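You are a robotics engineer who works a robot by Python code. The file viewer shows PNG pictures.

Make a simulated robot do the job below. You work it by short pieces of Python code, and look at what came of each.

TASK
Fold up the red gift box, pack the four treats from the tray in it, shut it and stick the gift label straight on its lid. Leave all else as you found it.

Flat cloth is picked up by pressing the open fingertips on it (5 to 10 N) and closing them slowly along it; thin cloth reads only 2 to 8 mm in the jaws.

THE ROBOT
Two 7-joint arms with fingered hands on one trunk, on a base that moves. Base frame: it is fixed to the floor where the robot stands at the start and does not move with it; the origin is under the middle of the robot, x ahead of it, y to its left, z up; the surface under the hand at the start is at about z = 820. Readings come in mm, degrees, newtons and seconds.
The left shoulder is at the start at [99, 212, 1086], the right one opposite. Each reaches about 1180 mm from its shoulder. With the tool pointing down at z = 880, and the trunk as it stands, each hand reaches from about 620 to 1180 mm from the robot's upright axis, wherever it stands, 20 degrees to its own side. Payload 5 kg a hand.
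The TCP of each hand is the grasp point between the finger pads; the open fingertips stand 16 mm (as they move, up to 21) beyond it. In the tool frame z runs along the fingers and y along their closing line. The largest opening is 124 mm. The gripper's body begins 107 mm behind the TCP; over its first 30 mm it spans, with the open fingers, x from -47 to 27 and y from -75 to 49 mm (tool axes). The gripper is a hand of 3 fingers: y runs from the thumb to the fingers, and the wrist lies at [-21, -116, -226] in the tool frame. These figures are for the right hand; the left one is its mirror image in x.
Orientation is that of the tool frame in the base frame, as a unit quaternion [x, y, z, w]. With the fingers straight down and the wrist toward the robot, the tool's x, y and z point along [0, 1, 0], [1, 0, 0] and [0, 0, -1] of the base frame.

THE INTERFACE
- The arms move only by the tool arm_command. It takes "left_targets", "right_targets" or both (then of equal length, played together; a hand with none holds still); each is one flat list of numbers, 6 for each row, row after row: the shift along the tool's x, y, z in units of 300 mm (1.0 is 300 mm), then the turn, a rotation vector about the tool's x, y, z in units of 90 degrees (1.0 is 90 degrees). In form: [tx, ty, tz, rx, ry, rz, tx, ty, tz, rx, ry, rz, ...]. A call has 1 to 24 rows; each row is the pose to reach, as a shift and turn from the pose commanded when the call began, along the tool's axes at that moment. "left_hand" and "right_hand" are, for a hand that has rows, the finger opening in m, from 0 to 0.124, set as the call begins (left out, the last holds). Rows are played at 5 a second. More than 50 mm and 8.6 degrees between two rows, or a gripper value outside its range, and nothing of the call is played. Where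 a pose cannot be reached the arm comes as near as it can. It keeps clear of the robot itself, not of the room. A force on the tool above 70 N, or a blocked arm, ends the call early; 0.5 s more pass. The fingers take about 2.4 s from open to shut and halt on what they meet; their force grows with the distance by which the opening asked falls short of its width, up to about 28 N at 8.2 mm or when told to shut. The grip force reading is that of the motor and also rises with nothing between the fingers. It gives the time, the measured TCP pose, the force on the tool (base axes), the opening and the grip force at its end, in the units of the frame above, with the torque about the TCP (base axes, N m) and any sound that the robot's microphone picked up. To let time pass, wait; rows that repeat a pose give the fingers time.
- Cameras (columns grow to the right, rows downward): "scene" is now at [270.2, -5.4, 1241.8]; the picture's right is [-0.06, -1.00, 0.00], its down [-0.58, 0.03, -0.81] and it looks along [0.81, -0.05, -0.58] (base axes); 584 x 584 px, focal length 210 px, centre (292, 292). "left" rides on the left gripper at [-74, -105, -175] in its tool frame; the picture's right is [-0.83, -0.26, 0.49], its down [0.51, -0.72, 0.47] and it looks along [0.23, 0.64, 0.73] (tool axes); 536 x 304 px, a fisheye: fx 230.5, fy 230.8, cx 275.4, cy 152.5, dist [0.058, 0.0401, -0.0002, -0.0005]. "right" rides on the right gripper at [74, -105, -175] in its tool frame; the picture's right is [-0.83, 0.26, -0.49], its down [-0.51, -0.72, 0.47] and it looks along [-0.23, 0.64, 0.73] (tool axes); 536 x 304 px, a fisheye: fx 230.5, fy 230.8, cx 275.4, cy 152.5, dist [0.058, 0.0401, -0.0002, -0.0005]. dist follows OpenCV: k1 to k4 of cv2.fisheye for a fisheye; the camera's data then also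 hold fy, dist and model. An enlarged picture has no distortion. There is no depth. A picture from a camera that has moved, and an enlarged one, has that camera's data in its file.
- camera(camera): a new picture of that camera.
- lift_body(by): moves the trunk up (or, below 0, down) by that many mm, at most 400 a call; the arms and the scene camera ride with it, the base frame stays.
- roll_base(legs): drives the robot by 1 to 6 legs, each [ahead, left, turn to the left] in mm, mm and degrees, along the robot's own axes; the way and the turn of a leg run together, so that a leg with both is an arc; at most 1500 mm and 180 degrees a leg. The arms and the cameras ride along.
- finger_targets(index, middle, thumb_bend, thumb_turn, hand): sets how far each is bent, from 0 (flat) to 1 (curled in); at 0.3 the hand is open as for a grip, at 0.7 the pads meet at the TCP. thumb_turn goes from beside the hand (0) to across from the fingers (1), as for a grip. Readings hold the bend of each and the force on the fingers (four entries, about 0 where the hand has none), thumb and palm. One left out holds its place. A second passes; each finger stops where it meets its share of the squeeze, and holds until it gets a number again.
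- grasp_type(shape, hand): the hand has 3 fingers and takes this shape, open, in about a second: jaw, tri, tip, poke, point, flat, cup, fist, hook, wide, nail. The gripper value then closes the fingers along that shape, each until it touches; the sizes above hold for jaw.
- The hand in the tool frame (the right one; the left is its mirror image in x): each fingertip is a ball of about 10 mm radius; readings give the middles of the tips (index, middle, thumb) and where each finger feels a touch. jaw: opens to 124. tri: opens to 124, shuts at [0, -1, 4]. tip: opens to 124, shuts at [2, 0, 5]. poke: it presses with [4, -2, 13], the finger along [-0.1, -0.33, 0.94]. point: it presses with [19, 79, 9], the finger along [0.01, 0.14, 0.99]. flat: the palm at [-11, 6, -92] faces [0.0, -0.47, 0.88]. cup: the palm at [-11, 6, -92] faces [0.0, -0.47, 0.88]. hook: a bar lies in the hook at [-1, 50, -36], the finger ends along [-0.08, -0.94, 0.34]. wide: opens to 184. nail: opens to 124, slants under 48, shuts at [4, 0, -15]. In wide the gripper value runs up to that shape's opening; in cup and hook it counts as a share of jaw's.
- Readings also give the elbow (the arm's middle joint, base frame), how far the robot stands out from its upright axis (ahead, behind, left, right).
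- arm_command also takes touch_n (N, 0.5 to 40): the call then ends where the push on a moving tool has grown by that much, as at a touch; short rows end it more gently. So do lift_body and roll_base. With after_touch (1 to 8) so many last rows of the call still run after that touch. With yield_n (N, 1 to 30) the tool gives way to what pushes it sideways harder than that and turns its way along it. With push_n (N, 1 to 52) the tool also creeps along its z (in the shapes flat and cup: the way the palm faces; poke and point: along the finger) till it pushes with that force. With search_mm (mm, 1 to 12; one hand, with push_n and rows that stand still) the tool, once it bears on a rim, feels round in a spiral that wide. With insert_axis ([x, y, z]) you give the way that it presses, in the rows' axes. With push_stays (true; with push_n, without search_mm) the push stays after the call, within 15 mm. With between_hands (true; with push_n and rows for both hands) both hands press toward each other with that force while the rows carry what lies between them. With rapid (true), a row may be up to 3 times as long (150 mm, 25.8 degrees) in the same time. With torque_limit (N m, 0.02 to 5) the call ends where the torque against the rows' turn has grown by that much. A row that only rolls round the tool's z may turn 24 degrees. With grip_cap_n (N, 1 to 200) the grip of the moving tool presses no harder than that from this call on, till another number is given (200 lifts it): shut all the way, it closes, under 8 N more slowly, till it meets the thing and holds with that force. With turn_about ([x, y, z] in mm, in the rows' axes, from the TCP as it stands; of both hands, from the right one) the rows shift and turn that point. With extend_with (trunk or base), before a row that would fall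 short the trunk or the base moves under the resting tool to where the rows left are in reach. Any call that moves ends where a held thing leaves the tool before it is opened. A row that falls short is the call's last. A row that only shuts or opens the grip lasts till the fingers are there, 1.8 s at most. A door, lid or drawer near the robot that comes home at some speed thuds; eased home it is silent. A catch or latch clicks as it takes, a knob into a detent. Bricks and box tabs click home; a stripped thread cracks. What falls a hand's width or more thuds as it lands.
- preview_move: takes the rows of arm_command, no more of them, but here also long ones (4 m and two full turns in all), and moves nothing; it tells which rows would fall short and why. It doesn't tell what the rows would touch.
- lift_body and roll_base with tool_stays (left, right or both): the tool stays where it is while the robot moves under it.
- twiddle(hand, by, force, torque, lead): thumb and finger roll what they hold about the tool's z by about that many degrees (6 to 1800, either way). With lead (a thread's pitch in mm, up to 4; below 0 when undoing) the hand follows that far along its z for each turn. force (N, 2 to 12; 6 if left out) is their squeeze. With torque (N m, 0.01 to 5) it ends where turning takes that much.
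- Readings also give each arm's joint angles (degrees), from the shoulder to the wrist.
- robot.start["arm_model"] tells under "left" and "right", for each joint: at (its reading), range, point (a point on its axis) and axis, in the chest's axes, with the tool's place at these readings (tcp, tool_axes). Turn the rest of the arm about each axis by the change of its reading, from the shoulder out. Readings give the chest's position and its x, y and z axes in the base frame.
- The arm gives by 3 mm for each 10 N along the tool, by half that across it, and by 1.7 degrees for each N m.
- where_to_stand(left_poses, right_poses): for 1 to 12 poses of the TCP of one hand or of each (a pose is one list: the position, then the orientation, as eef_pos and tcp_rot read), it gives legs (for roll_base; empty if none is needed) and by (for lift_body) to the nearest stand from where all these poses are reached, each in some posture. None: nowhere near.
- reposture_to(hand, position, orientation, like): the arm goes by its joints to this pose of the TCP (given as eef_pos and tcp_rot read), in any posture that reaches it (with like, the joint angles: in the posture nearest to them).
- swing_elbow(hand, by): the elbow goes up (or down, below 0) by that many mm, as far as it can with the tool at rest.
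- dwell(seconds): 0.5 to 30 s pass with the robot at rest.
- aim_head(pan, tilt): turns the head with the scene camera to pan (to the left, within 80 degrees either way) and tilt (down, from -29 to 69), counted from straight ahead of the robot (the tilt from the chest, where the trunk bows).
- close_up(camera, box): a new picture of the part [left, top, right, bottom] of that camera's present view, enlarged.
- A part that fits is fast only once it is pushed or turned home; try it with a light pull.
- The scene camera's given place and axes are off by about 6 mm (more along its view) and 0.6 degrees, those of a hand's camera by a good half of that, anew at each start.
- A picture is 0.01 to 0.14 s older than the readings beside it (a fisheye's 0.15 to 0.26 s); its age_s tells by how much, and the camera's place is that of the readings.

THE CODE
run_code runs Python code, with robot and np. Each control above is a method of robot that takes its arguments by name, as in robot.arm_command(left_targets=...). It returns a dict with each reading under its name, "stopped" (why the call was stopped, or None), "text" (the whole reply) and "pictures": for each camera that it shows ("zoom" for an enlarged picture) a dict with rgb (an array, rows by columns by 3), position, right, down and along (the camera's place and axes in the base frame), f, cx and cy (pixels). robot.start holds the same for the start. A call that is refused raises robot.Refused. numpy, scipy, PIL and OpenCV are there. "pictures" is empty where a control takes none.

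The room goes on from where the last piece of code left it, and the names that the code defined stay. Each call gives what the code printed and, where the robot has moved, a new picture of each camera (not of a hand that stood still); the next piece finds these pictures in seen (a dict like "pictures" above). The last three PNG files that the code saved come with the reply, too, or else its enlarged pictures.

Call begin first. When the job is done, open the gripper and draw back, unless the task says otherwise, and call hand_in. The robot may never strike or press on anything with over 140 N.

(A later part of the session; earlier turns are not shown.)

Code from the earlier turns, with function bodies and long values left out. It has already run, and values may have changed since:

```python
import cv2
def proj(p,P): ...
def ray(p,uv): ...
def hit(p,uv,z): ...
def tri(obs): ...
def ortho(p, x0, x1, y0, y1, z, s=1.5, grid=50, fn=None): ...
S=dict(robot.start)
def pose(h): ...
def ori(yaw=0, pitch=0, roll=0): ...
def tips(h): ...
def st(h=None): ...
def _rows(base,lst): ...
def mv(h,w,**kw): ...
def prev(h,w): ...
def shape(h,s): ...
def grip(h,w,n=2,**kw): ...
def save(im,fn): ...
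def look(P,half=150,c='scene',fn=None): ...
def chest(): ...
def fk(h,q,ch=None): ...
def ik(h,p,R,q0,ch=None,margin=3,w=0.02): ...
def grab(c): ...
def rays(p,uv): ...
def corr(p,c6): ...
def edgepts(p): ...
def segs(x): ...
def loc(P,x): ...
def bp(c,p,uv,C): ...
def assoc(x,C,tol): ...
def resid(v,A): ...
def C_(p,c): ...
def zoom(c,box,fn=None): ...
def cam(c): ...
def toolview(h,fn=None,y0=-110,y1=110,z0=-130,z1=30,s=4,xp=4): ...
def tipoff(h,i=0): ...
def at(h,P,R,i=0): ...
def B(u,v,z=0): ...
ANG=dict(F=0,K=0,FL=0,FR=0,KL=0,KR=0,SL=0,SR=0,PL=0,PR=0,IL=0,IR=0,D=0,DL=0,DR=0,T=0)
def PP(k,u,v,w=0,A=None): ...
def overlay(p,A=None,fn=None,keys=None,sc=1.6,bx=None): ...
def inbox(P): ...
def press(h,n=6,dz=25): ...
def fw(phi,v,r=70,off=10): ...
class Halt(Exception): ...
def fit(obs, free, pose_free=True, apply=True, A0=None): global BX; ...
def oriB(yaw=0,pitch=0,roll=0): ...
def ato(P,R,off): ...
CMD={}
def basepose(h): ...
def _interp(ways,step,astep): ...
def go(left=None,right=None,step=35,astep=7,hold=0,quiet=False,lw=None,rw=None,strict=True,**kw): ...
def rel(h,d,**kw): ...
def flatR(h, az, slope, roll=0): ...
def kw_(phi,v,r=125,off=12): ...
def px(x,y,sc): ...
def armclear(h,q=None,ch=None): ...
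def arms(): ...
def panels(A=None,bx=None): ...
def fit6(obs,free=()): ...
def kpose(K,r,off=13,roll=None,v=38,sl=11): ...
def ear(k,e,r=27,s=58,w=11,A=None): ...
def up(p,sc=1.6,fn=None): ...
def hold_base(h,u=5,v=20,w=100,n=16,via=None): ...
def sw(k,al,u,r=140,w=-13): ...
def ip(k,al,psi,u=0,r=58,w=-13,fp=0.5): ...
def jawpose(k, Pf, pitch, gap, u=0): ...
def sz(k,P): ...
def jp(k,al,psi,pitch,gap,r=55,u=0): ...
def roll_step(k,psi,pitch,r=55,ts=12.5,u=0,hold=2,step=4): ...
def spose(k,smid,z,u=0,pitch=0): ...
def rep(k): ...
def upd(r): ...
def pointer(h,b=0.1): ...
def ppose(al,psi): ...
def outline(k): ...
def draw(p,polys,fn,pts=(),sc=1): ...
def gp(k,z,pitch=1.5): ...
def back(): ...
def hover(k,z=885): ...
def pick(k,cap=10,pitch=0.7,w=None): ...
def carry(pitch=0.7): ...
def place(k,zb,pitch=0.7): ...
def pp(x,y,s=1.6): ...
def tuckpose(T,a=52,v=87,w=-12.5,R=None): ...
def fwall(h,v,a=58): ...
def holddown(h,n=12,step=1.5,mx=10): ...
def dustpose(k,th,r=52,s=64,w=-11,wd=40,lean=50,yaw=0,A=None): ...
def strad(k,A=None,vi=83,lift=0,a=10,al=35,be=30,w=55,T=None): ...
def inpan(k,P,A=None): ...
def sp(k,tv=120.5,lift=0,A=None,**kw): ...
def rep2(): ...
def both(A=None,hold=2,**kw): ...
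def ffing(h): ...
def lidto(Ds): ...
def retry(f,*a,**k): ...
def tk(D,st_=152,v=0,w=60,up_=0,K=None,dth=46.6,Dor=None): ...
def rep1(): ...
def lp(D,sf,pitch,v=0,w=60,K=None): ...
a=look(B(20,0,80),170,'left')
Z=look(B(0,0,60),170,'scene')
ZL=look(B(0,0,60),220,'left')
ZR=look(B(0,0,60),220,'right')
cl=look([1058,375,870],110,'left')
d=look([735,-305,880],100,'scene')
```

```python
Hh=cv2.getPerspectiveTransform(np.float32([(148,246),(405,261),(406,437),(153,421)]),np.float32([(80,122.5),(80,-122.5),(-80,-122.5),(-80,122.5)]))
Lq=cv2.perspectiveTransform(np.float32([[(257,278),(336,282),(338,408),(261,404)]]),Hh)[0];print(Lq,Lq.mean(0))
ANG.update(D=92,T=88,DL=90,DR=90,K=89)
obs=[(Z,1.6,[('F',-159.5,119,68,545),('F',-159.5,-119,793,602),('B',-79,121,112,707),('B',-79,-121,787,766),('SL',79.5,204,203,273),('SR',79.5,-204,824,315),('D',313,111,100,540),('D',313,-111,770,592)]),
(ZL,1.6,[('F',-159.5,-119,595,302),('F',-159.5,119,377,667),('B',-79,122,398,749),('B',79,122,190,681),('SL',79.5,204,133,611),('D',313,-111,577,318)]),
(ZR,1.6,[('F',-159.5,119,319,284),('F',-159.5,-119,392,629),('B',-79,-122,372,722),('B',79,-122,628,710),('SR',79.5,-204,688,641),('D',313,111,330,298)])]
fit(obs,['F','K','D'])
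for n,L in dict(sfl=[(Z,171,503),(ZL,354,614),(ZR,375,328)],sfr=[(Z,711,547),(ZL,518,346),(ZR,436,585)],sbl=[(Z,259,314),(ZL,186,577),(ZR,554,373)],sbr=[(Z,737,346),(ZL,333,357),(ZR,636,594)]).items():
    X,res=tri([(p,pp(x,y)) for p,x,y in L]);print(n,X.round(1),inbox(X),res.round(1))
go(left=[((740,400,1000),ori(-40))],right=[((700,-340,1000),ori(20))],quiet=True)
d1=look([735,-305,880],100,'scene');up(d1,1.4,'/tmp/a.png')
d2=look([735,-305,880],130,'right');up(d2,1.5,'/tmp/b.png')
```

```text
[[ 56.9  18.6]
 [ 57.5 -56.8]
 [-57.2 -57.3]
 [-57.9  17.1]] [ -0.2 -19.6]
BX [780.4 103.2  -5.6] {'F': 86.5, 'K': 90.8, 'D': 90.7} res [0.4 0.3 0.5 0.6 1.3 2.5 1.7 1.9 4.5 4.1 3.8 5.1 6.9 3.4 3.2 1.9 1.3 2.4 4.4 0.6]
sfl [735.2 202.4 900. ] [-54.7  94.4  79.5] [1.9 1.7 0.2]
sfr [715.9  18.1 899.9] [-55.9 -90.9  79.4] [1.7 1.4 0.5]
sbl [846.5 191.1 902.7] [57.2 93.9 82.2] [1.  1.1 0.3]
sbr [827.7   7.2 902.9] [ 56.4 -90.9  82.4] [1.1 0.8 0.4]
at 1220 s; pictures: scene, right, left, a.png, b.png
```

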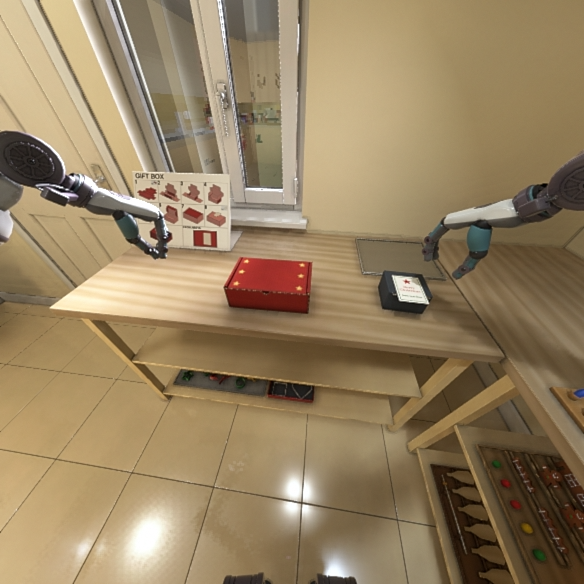

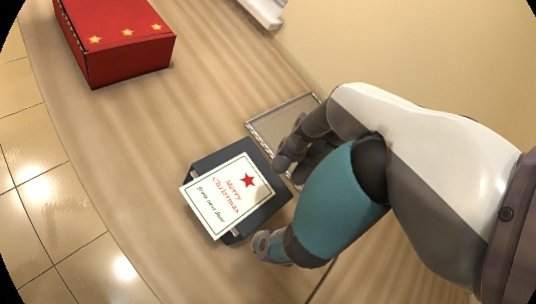

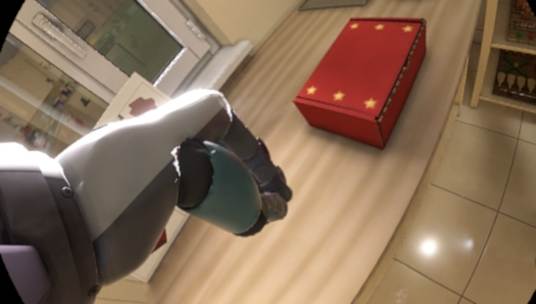

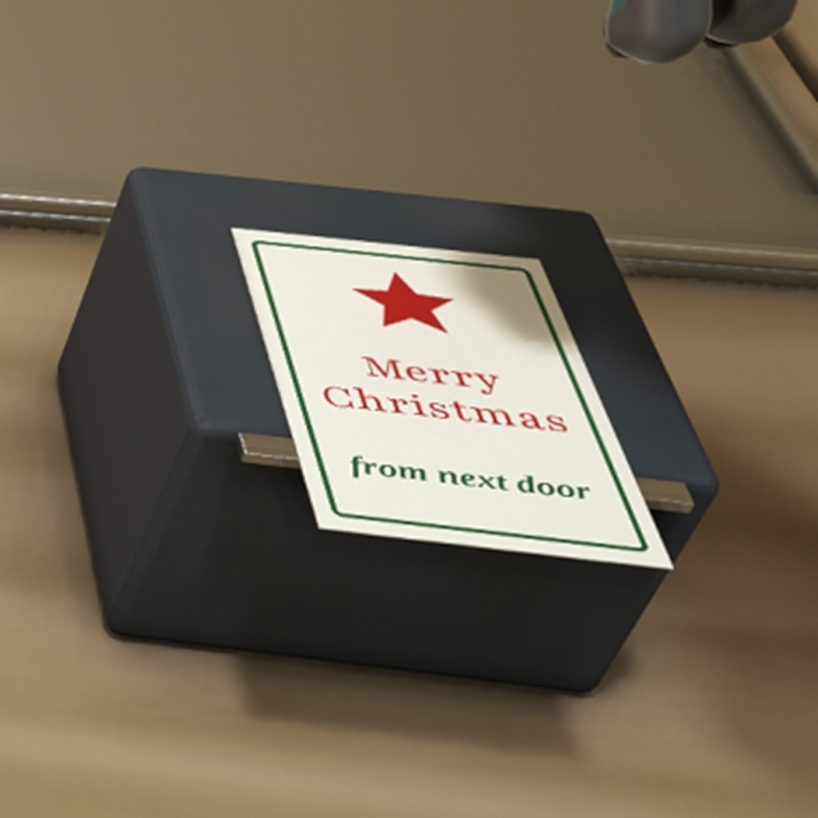

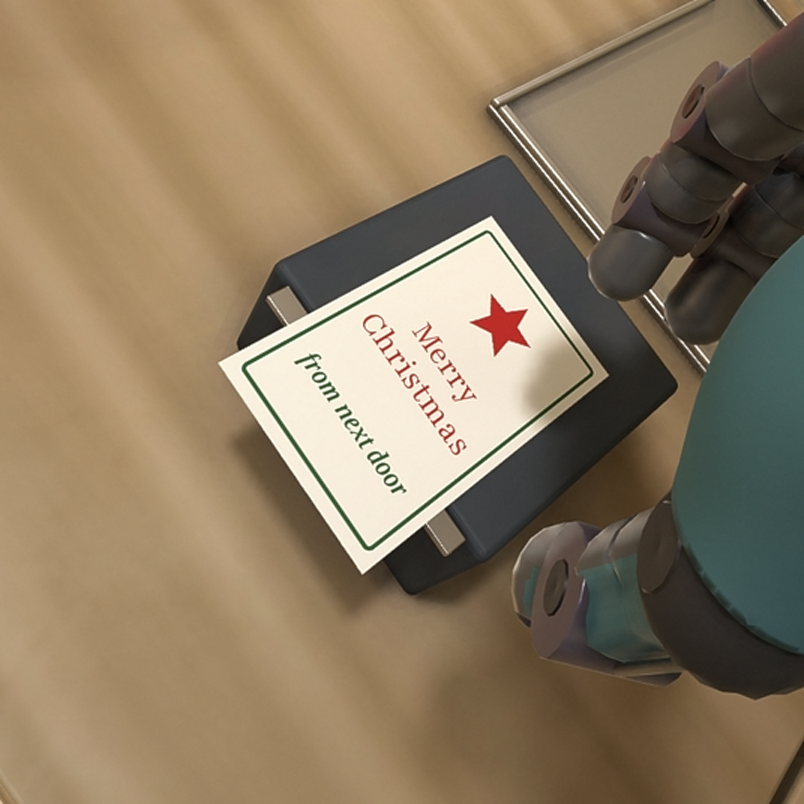

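```python
BX=np.array([781.0,104.3,-5.8])
LC={}
for n,(a,b) in dict(fl=((231,228),(492,217)),fr=((540,259),(608,376)),nl=((319,529),(219,363)),nr=((673,569),(362,573)),barl=((243,454),(267,298)),barr=((694,505),(446,556))).items():
    X,res=tri([(d1,pp(*a,1.4)),(d2,pp(*b,1.5))]);LC[n]=X;print(n,X.round(1),res.round(1))
e=(LC['fl']+LC['fr']-LC['nl']-LC['nr'])/2;wv=(LC['fl']+LC['nl']-LC['fr']-LC['nr'])/2
print(np.linalg.norm(e),np.degrees(np.arctan2(e[1],e[0])),np.linalg.norm(wv),np.degrees(np.arctan2(wv[1],wv[0]))-90)
Ln=(LC['nl']+LC['nr'])/2;Le=e/np.linalg.norm(e);Lyaw=np.degrees(np.arctan2(e[1],e[0]))
print('bar',np.dot((LC['barl']+LC['barr'])/2-Ln,Le))
Rl=ori(Lyaw,72)
Pl=Ln+Le*11-Rl.apply([-1.5,-2,5])
print(Pl)
q,e_,ea=ik('right',Pl,Rl,S['right_joint angles']);print(q,e_,armclear('right',q),fk('right',q)[2][3])
Rp=oriB(0,70);Pb=B(-48,-19.6,118)
q2,e_,ea=ik('right',Pb,Rp,q);print(q2,e_,armclear('right',q2),fk('right',q2)[2][3])
prev('right',[(Pl+[-50,0,70],ori(Lyaw,50)),(Pl-Le*50,Rl),(Pl,Rl),(Pl+[0,0,100],Rl),(Pb+[0,0,50],Rp),(Pb,Rp)])
arms()
```

```text
fl [ 792.8 -274.6  893.1] [0.3 0.3]
fr [ 779.5 -348.7  894.3] [0.2 0.2]
nl [ 680.6 -256.3  893.3] [0.4 0.4]
nr [ 668.4 -330.6  893.9] [0.4 0.4]
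barl [ 706.1 -248.4  892.3] [0. 0.]
barr [ 689.8 -346.   893.1] [0.1 0.1]
113.14348762537269 -9.254814539260746 75.2629864311553 -9.772893547879832
bar 23.77677932556508
[ 681.5 -293.1  897.1]
[ 86.2  72.8 -95.4 129.3 -59.9 -83.5 116.7] 0.010707228016617906 (75, 184) [ 235.4 -623.  1046.5]
[ 91.4  25.6 -91.2 118.7 -49.2 -98.8  86.6] 0.003598939602989584 (57, 121) [ 476.3 -349.   920.3]
right hand would fall short: row 1, 2 (row 1: joint 4 at its end (1 is at the shoulder); short by 20.0 mm and 12.0 degrees; another posture of the arm reaches the last pose; with extend_with the robot looks for a place from which the rows are in reach)
right fingertips at the last pose, as now bent (base frame): [[750.0, 98.0, 972.0], [748.0, 73.0, 973.0], [720.0, 92.0, 898.0]]
left q [97.0, 67.2, -48.4, 103.6, 90.0, -72.6, -8.4] elbow [289.2, 681.3, 1082.6] clear table/disp (304, 753)
right q [116.7, 77.7, -73.7, 114.8, 81.5, -64.7, 19.3] elbow [235.7, -639.8, 1151.0] clear table/disp (254, 289)
at 1220 s; pictures: scene
```

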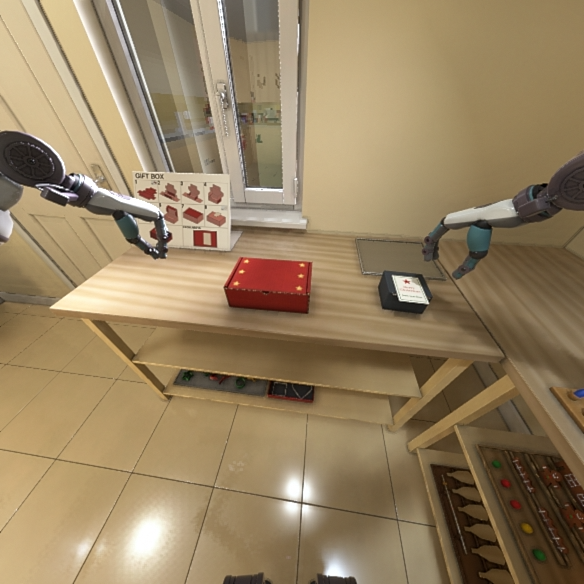

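```python
r=upd(robot.aim_head(pan=-80,tilt=50));p1=cam('scene')
r=upd(robot.aim_head(pan=80,tilt=50));p2=cam('scene')
r=upd(robot.aim_head(pan=-8,tilt=38))
save(np.hstack([p2['rgb'],p1['rgb']]),'/tmp/a.png')
print(S['stands out'],S['chest position'],S['robot x, y, heading'])
```

```text
[796.0, 286.0, 733.0, 755.0] [75.7, 34.3, 1164.6] [6.6, 31.1, 0.3]
at 1227 s; pictures: scene, a.png
```

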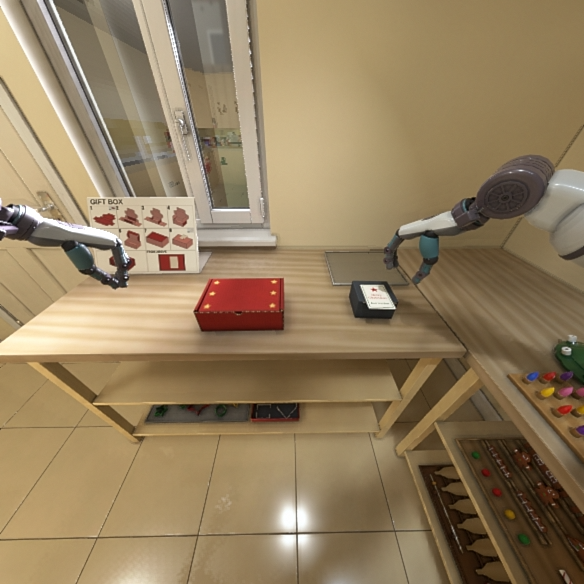

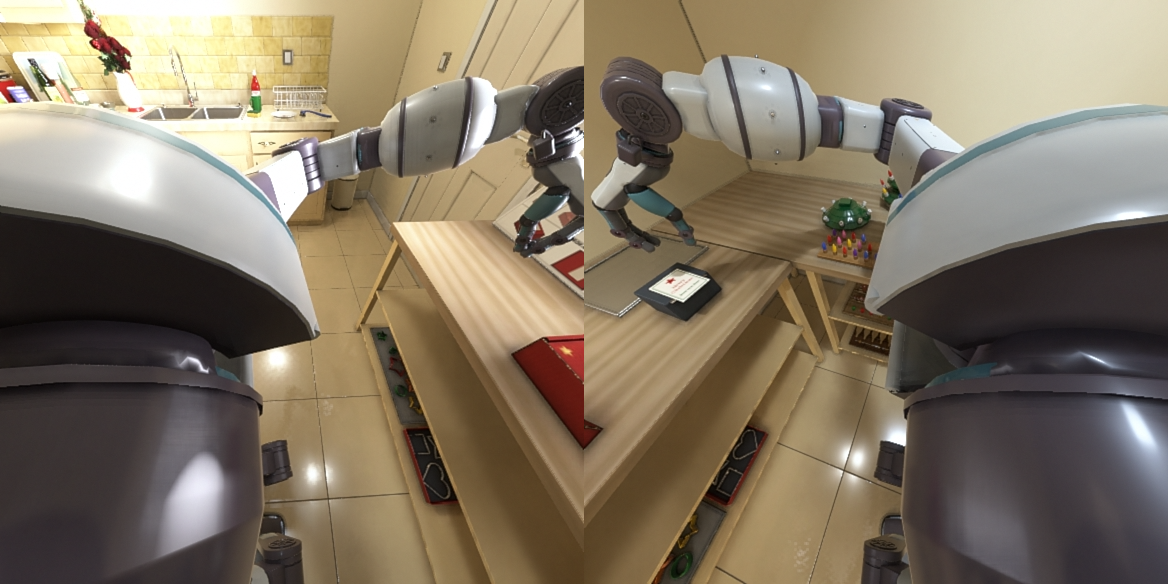

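```python
r=upd(robot.roll_base(legs=[[-90,130,0]]));CMD.clear();print(r['stopped'],S['robot x, y, heading'])
st();arms()
q,e_,ea=ik('right',Pl,Rl,[60,40,-50,120,-30,-60,60]);print(q,e_,armclear('right',q),fk('right',q)[2][3])
q2,e_,ea=ik('right',Pb,Rp,q);print(q2,e_,armclear('right',q2),fk('right',q2)[2][3])
prev('right',[((680,-270,1010),ori(10,20)),((680,-280,990),ori(0,50)),(Pl-Le*40+[0,0,60],Rl),(Pl-Le*45,Rl),(Pl,Rl),(Pl+[0,0,100],Rl),(Pb+[0,0,50],Rp),(Pb,Rp)])
```

```text
None [-86.4, 160.2, 0.5]
left pos [647.6 526.6 998.6] z [-0.0, -0.01, -1.0] y [0.77, -0.64, 0.0] F [0.3, -0.7, -0.4] w 0.1 ff [0.1, 0.0, 0.0, 0.0, 0.1, 0.0]
right pos [ 611.4 -212.8  997.8] z [-0.01, -0.0, -1.0] y [0.94, 0.34, -0.01] F [0.7, 0.1, 1.0] w 59.4 ff [0.1, 0.0, 0.0, 0.1, 0.1, 0.1]
left q [96.9, 67.2, -48.4, 103.6, 90.0, -72.6, -8.4] elbow [196.1, 808.5, 1082.9] clear table/disp (349, 875)
right q [116.7, 77.5, -73.7, 114.7, 81.4, -65.1, 19.3] elbow [144.8, -506.1, 1148.5] clear table/disp (251, 314)
[ 48.1  72.9 -43.1 113.6 -63.5 -57.6 125.4] 0.006978355779595126 (91, 184) [  76.6 -498.1  999.1]
[ 68.7  33.6 -57.5 115.6 -53.9 -67.3  82. ] 0.004133707475434637 (110, 253) [ 265.5 -285.9  825.7]
every row is in reach
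right fingertips at the last pose, as now bent (base frame): [[749.0, 99.0, 976.0], [747.0, 74.0, 976.0], [719.0, 93.0, 902.0]]
at 1229 s; pictures: scene, right, left
```

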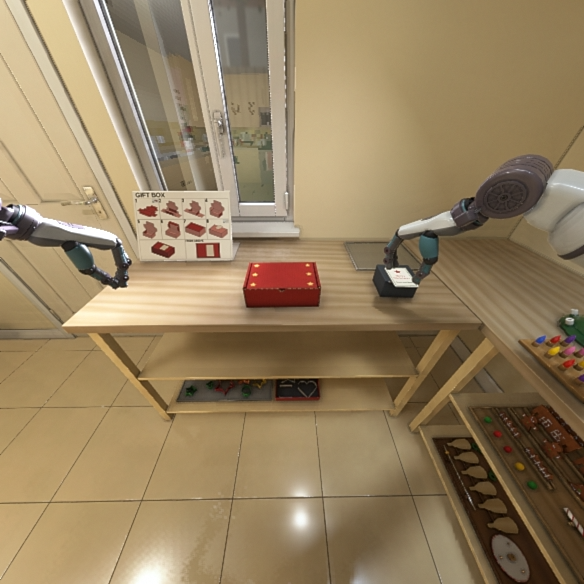

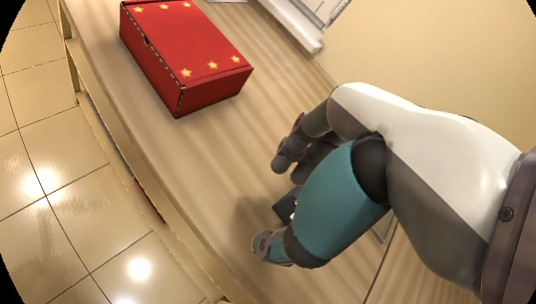

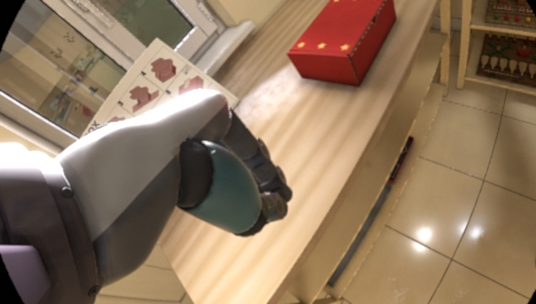

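```python
go(right=[((670,-260,1010),ori(10,20))],quiet=True,rw=34);arms()
go(right=[((675,-280,995),ori(0,50))],quiet=True);arms()
go(right=[(Pl-Le*40+[0,0,60],Rl)],quiet=True);arms()
st('right')
```

```text
left q [96.9, 67.3, -48.4, 103.6, 90.0, -72.6, -8.4] elbow [197.2, 806.8, 1081.1] clear table/disp (350, 878)
right q [110.9, 82.9, -73.2, 115.1, 63.2, -43.5, 33.3] elbow [98.2, -516.4, 1141.3] clear table/disp (247, 287)
left q [97.0, 67.3, -48.4, 103.6, 90.0, -72.6, -8.4] elbow [197.2, 806.8, 1081.1] clear table/disp (351, 879)
right q [95.4, 88.4, -75.8, 123.2, -17.4, -36.5, 103.7] elbow [51.4, -525.3, 1136.9] clear table/disp (217, 237)
left q [97.0, 67.3, -48.4, 103.6, 90.0, -72.6, -8.4] elbow [197.2, 806.8, 1081.1] clear table/disp (351, 879)
right q [83.7, 83.6, -82.0, 122.6, -56.3, -66.6, 127.1] elbow [80.5, -519.1, 1100.7] clear table/disp (149, 224)
right pos [ 642.8 -285.9  955.2] z [0.94, -0.15, -0.31] y [0.3, -0.05, 0.95] F [0.2, 0.2, -0.6] w 32.8 ff [0.0, 0.0, 0.0, 0.1, 0.0, 0.1]
at 1234 s; pictures: scene, right
```

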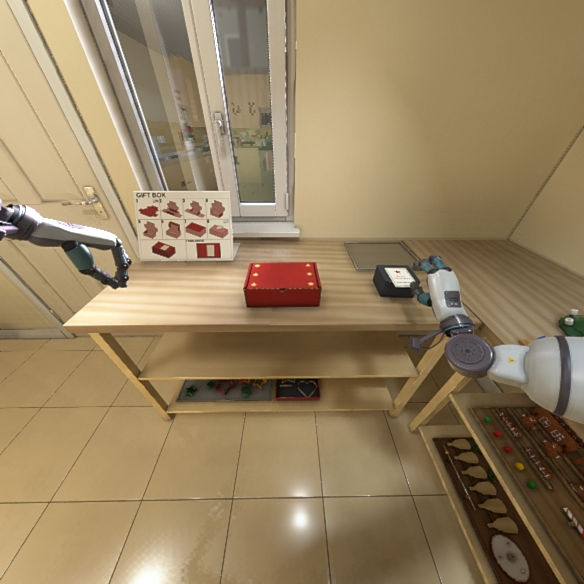

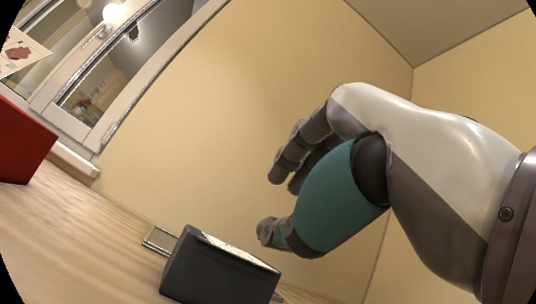

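```python
r=go(right=[(Pl-Le*35,Rl)],quiet=True,step=5,touch_n=3);print(r['stopped']);arms()
st('right');print(tips('right').round(1))
LP=np.array([LC[k] for k in ('fl','fr','nr','nl')])
a=look(Ln,90,'right');draw(a,[LP],'/tmp/a.png',tips('right'),sc=1.4)
b=look(Ln,110,'scene');draw(b,[LP],'/tmp/b.png',tips('right'),sc=1.4)
```

```text
None
left q [96.5, 67.3, -48.6, 103.5, 89.9, -72.2, -8.5] elbow [197.9, 810.7, 1085.7] clear table/disp (352, 879)
right q [81.0, 79.7, -85.5, 117.1, -61.6, -70.0, 131.3] elbow [100.7, -509.0, 1079.7] clear table/disp (126, 219)
right pos [ 645.6 -287.3  897. ] z [0.94, -0.15, -0.31] y [0.3, -0.05, 0.95] F [0.4, 0.5, -0.8] w 32.8 ff [0.0, 0.1, 0.0, 0.0, 0.0, 0.0]
[[ 659.8 -281.4  921.3]
 [ 656.4 -305.1  921.4]
 [ 641.3 -286.7  869.8]]
at 1236 s; pictures: scene, right, a.png, b.png
```

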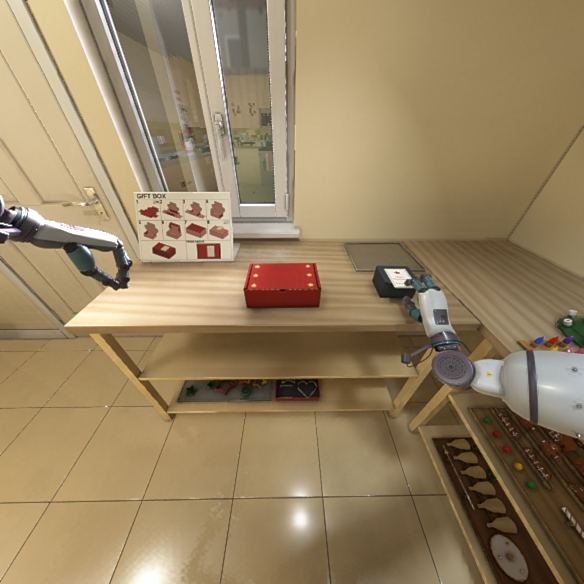

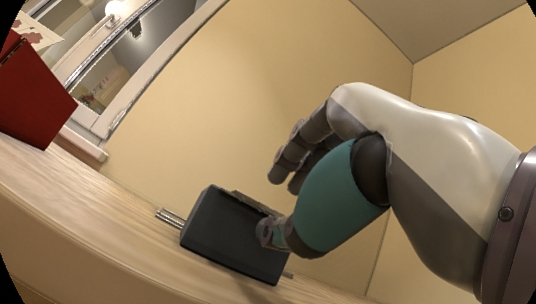

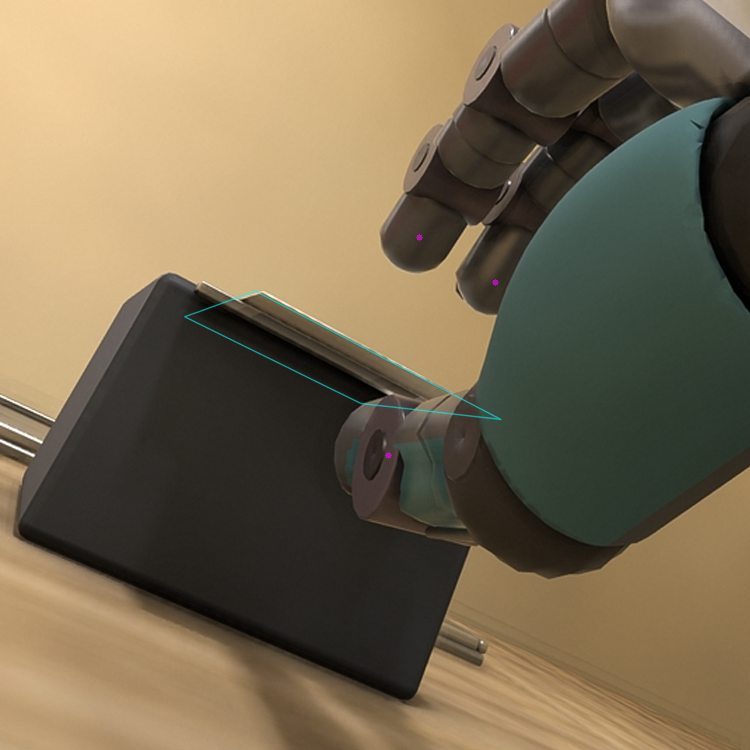

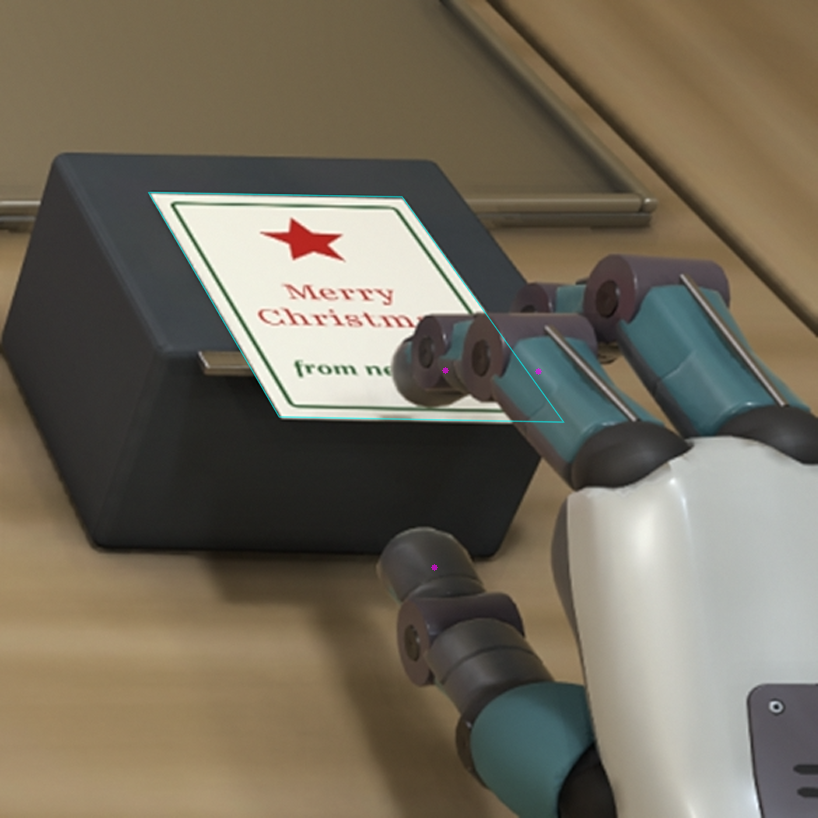

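```python
Rl=ori(Lyaw,77)
Pl=Ln+Le*14-Rl.apply([-1.5,-1.5,5])
go(right=[(Pl-Le*30,Rl)],quiet=True,rw=26,hold=2)
r=go(right=[(Pl,Rl)],quiet=True,step=3,touch_n=2.5);print(r['stopped'])
st('right');print(tips('right').round(1),[(np.dot(t-Ln,Le)).round(1) for t in tips('right')])
r=grip('right',0,n=8,grip_cap_n=12);print(r['stopped'])
st('right');print(tips('right').round(1),S['right_touch'],[l for l in r['text'].split('\n') if 'sound' in l])
a=look(Ln,90,'right');draw(a,[LP],'/tmp/a.png',sc=1.4)
b=look(Ln+Le*30,110,'scene');draw(b,[LP],'/tmp/b.png',sc=1.4)
```

```text
None
right pos [ 684.2 -293.4  895. ] z [0.96, -0.15, -0.23] y [0.23, -0.04, 0.97] F [0.0, 0.3, 0.1] w 26.1 ff [0.0, 0.1, 0.0, 0.0, 0.1, 0.0]
[[ 693.9 -287.3  915.4]
 [ 691.6 -311.5  916.4]
 [ 681.7 -292.6  871. ]] [np.float64(18.2), np.float64(19.8), np.float64(7.0)]
None
right pos [ 683.8 -294.   896.6] z [0.96, -0.16, -0.22] y [0.22, -0.04, 0.97] F [-0.3, 0.2, 3.1] w 0.2 ff [7.5, 4.5, 0.0, 0.0, 9.0, 0.1]
[[ 690.9 -287.8  902.5]
 [ 688.3 -309.6  902. ]
 [ 684.4 -293.6  886.6]] [[7.7, 0.0, 7.2], [-15.0, 0.6, 6.5], [0.3, -2.8, 1.7]] []
at 1243 s; pictures: scene, right, a.png, b.png
```

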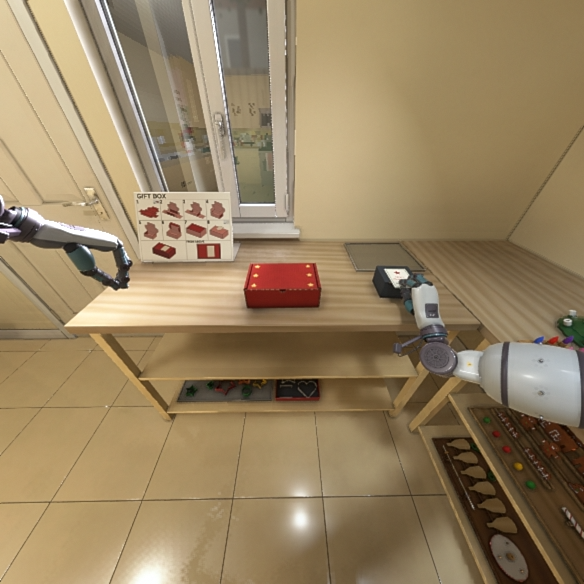

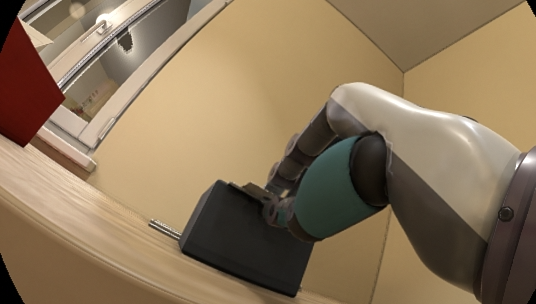

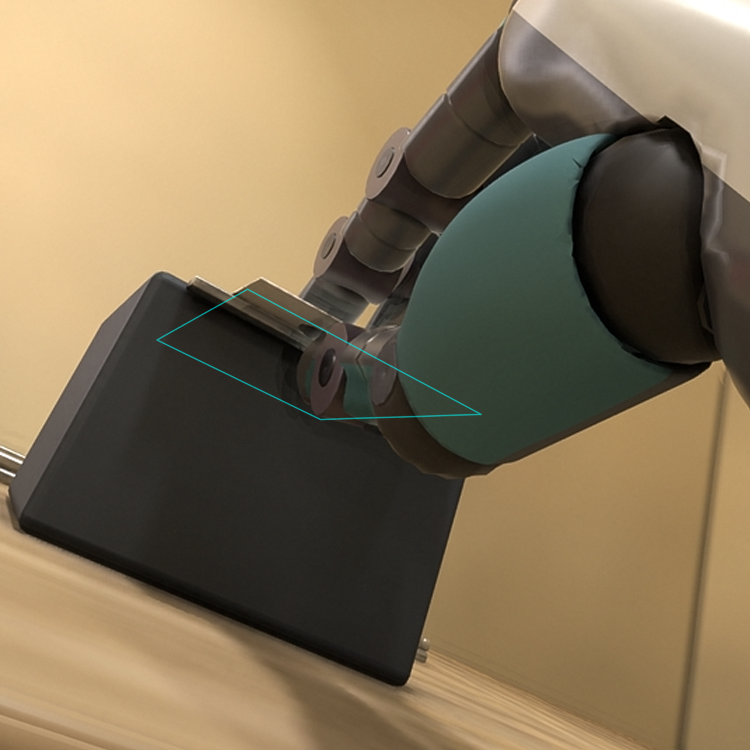

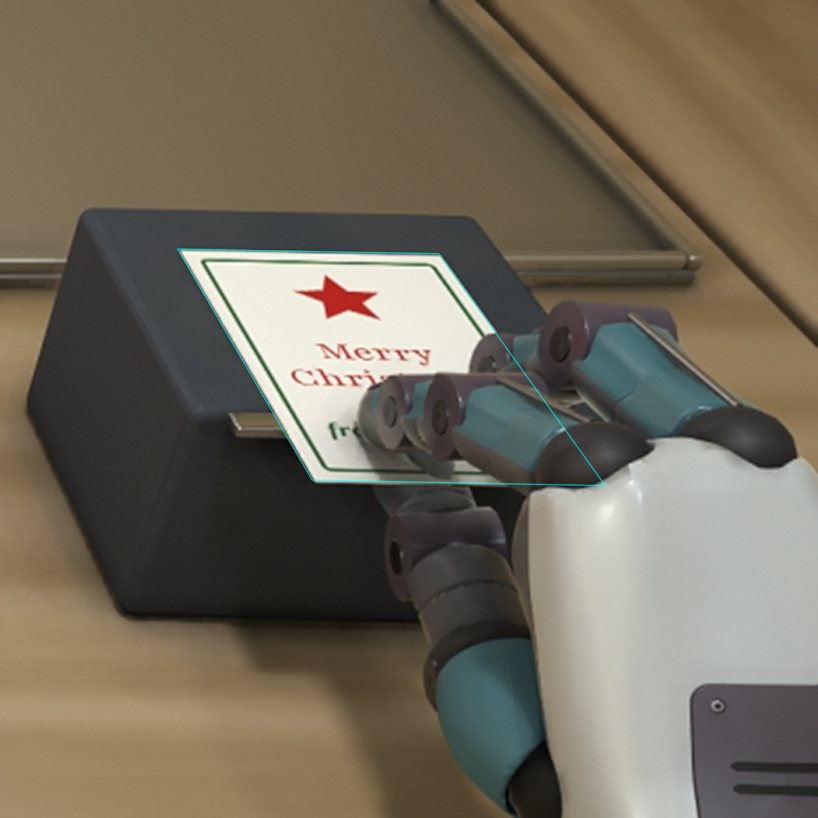

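```python
for i in range(8):
    r=retry(rel,'right',np.array([0,0,2.5])-Le*0.5,quiet=True,hold=2)
    f=np.array(S['right_mean force']);print(i,f,pose('right')[0].round(1),S['right_finger forces'],S['right_touch'])
    if np.linalg.norm(f)>7: break
a=look(Ln+Le*20,100,'right');draw(a,[LP],'/tmp/a.png',sc=1.4)
b=look(Ln+Le*30,110,'scene');draw(b,[LP],'/tmp/b.png',sc=1.4)
```

```text
0 [ 0.5 -0.1  0.5] [ 683.2 -293.8  898.4] [6.7, 3.8, 0.0, 0.0, 10.1, 0.0] [[7.5, -0.3, 5.8], [-15.1, 0.5, 7.6], [0.7, -1.7, 1.2]]
1 [ 0.3 -0.3  1. ] [ 682.3 -293.3  899.6] [6.8, 3.8, 0.1, 0.1, 10.0, 0.1] [[7.5, -1.1, 5.6], [-15.1, 0.4, 5.7], [0.2, -2.1, 1.6]]
2 [0.3 0.1 1.1] [ 680.7 -293.7  903.2] [6.6, 3.6, 0.0, 0.0, 9.7, 0.1] [[7.6, -0.7, 5.7], [-15.3, -0.6, 6.2], [0.4, -1.7, 2.6]]
3 [ 0.  -0.1  0.4] [ 682.3 -293.1  907.2] [6.3, 3.5, 0.0, 0.0, 9.6, 0.0] [[7.8, -0.9, 5.4], [-14.6, -1.6, 6.5], [-0.6, -2.6, 1.9]]
4 [ 0.3 -0.1  0.1] [ 681.7 -294.1  907.3] [6.4, 3.5, 0.0, 0.0, 9.6, 0.0] [[7.7, -1.2, 5.7], [-15.2, -1.6, 6.6], [-0.2, -2.4, 2.4]]
5 [ 0.1 -0.1  0.5] [ 680.  -293.   911.1] [6.3, 3.5, 0.1, 0.0, 9.6, 0.0] [[8.1, -1.7, 5.7], [-14.5, -0.7, 6.1], [-0.4, -2.2, 2.0]]
6 [-0.2 -0.2 -0.1] [ 680.8 -292.5  912.5] [6.2, 3.4, 0.0, 0.0, 9.3, 0.0] [[7.9, -0.9, 4.9], [-15.7, -0.8, 5.6], [0.0, -2.0, 2.0]]
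7 [ 0.1 -0.1  0.5] [ 680.2 -292.9  914.7] [6.2, 3.4, 0.0, 0.0, 9.4, 0.1] [[8.2, -0.5, 6.3], [-14.9, -0.2, 4.8], [1.0, -1.0, 3.0]]
at 1248 s; pictures: scene, right, a.png, b.png
```

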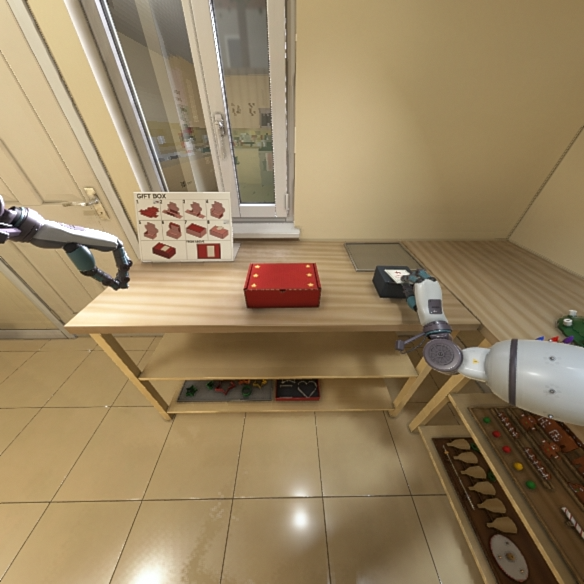

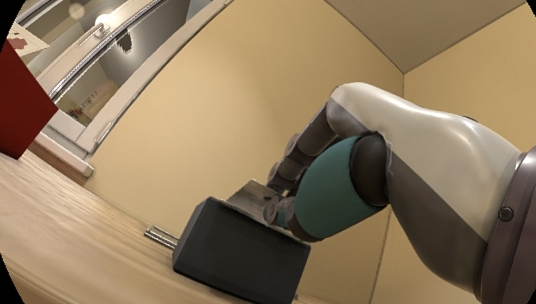

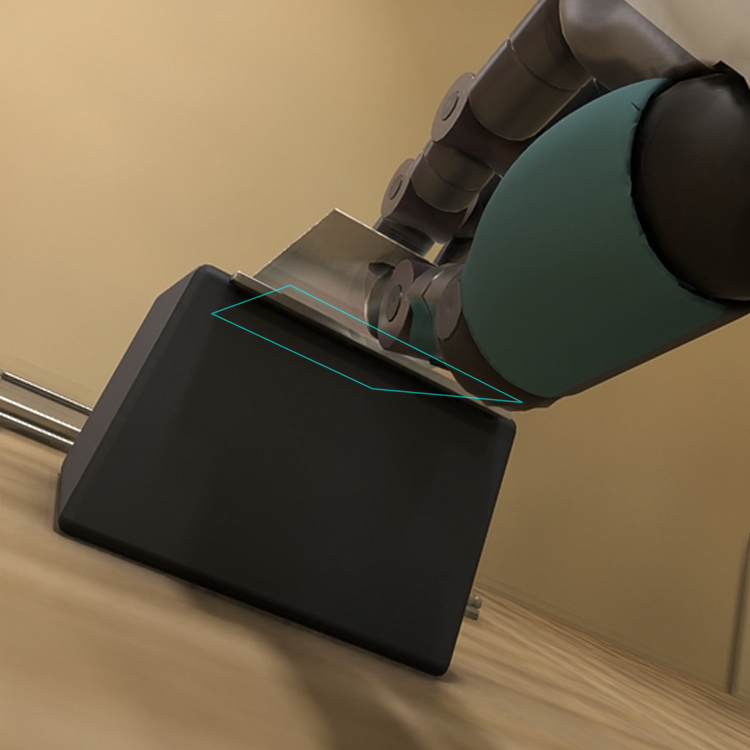

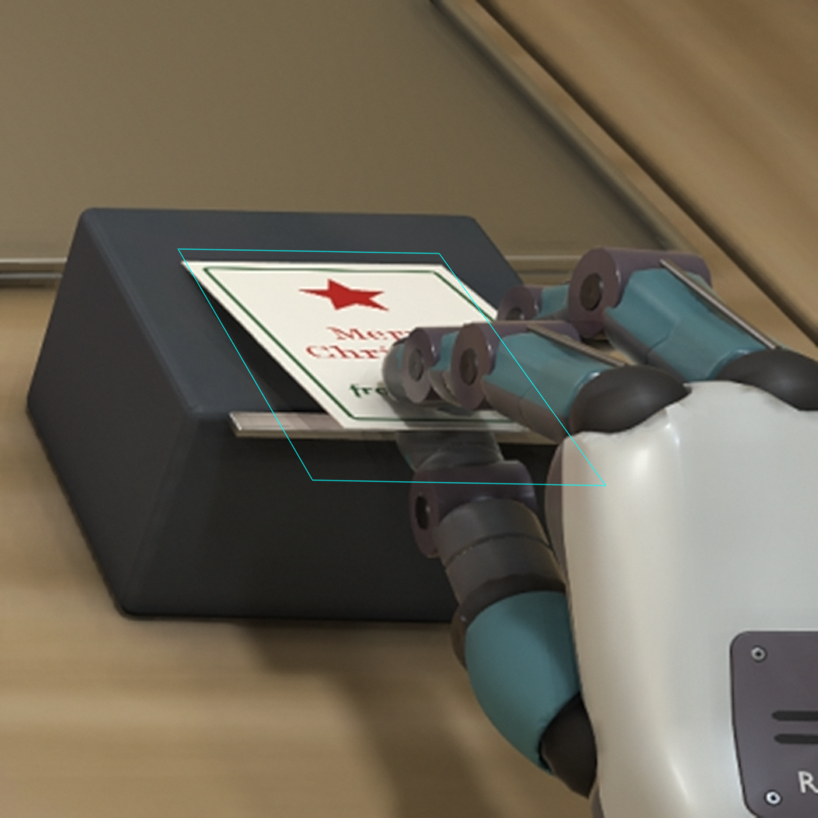

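```python
rel('right',(0,0,85),quiet=True,step=6,hold=2)
st('right');print(S['right_touch']);arms()
go(left=[((690,230,1030),ori(-55))],quiet=True)
Pc=pose('right')[0]+Le*45+[0,0,-20]
a=look(Pc,110,'right');up(a,1.5,'/tmp/a.png')
b=look(Pc,110,'scene');up(b,1.5,'/tmp/b.png')
```

```text
right pos [ 680.6 -291.8  999.5] z [0.96, -0.16, -0.23] y [0.22, -0.04, 0.97] F [-0.3, -0.8, 0.9] w 0.2 ff [6.4, 3.4, 0.0, 0.0, 9.7, 0.0]
[[8.8, -0.5, 3.8], [-15.2, -0.8, 4.3], [0.8, -1.4, 3.2]]
left q [96.5, 67.3, -48.6, 103.5, 89.9, -72.2, -8.5] elbow [197.9, 810.7, 1085.7] clear table/disp (352, 879)
right q [84.1, 81.1, -77.3, 118.3, -57.6, -64.5, 127.8] elbow [95.8, -512.2, 1094.6] clear table/disp (127, 185)
at 1254 s; pictures: scene, right, left, a.png, b.png
```

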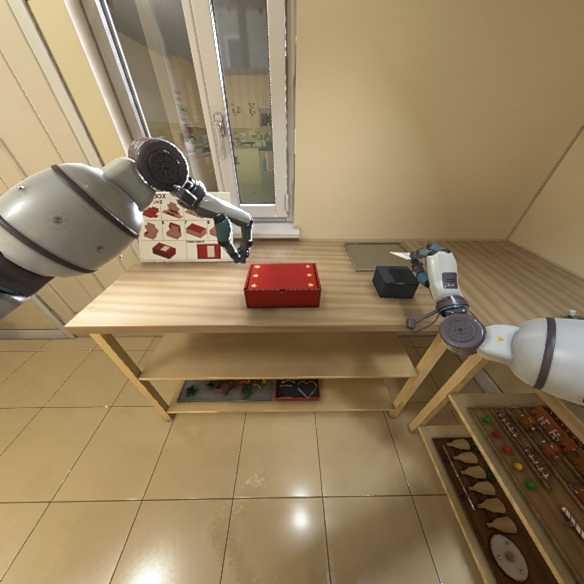

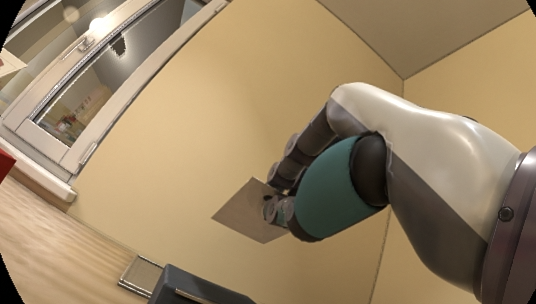

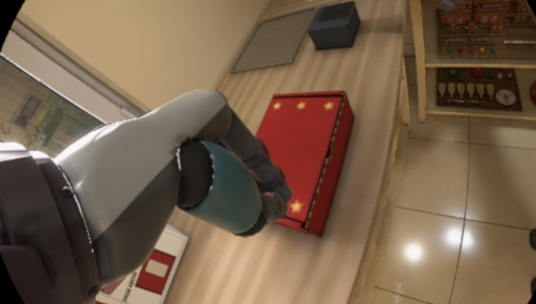

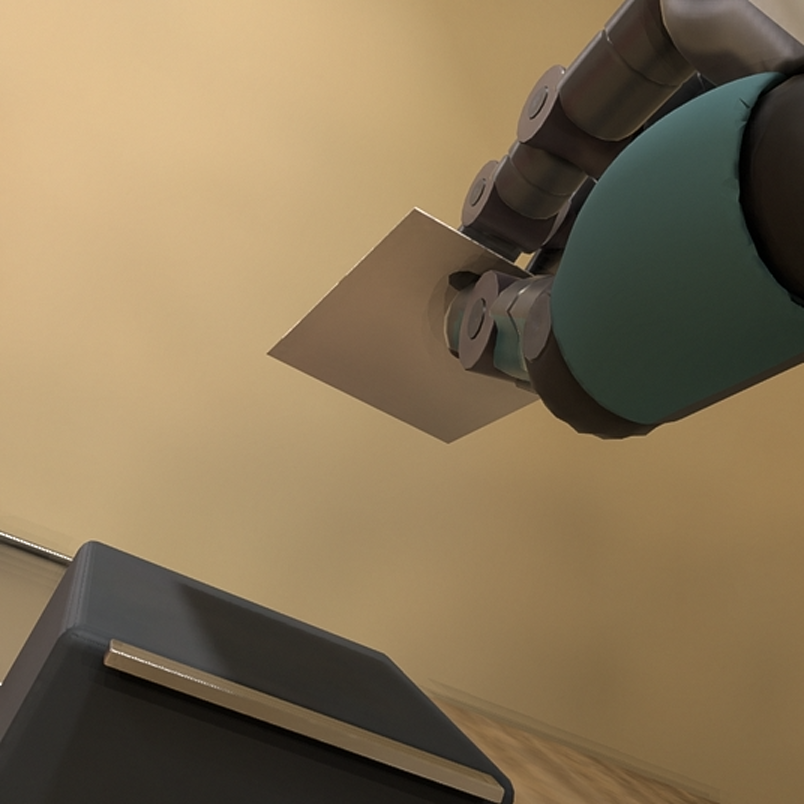

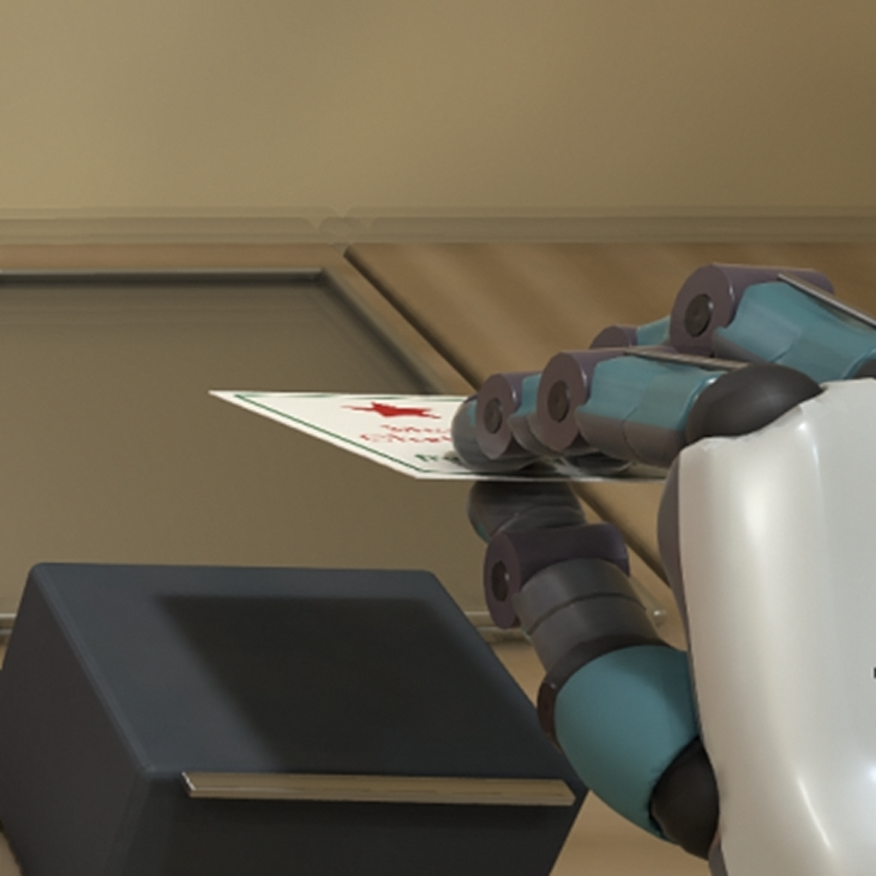

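```python
go(left=[((720,330,1010),ori(-55))],quiet=True)
Rp=oriB(0,74)
Ph=B(-47,-18,82+38+35)
go(right=[((690,-120,1005),ori(-7,76)),(Ph+[0,0,25],Rp),(Ph,Rp)],quiet=True,step=22,hold=2)
st('right');arms()
Pc=B(0,-20,115)
a=look(Pc,130,'right');up(a,1.6,'/tmp/a.png')
b=look(B(0,0,100),150,'scene');up(b,1.6,'/tmp/b.png')
c=look(B(0,0,100),170,'left');up(c,1.6,'/tmp/c.png')
```

```text
right pos [732.6  90.1 973.4] z [0.96, -0.09, -0.28] y [0.28, -0.03, 0.96] F [-0.1, 0.2, -0.6] w 0.2 ff [6.2, 3.3, 0.0, 0.0, 9.7, 0.0]
left q [104.8, 44.0, -54.3, 94.4, 85.2, -77.1, -10.9] elbow [349.9, 693.4, 1065.6] clear table/disp (290, 707)
right q [90.2, 39.8, -81.9, 115.9, -49.0, -81.5, 94.4] elbow [337.3, -324.2, 951.0] clear table/disp (119, 219)
at 1260 s; pictures: scene, right, left, a.png, b.png, c.png
```

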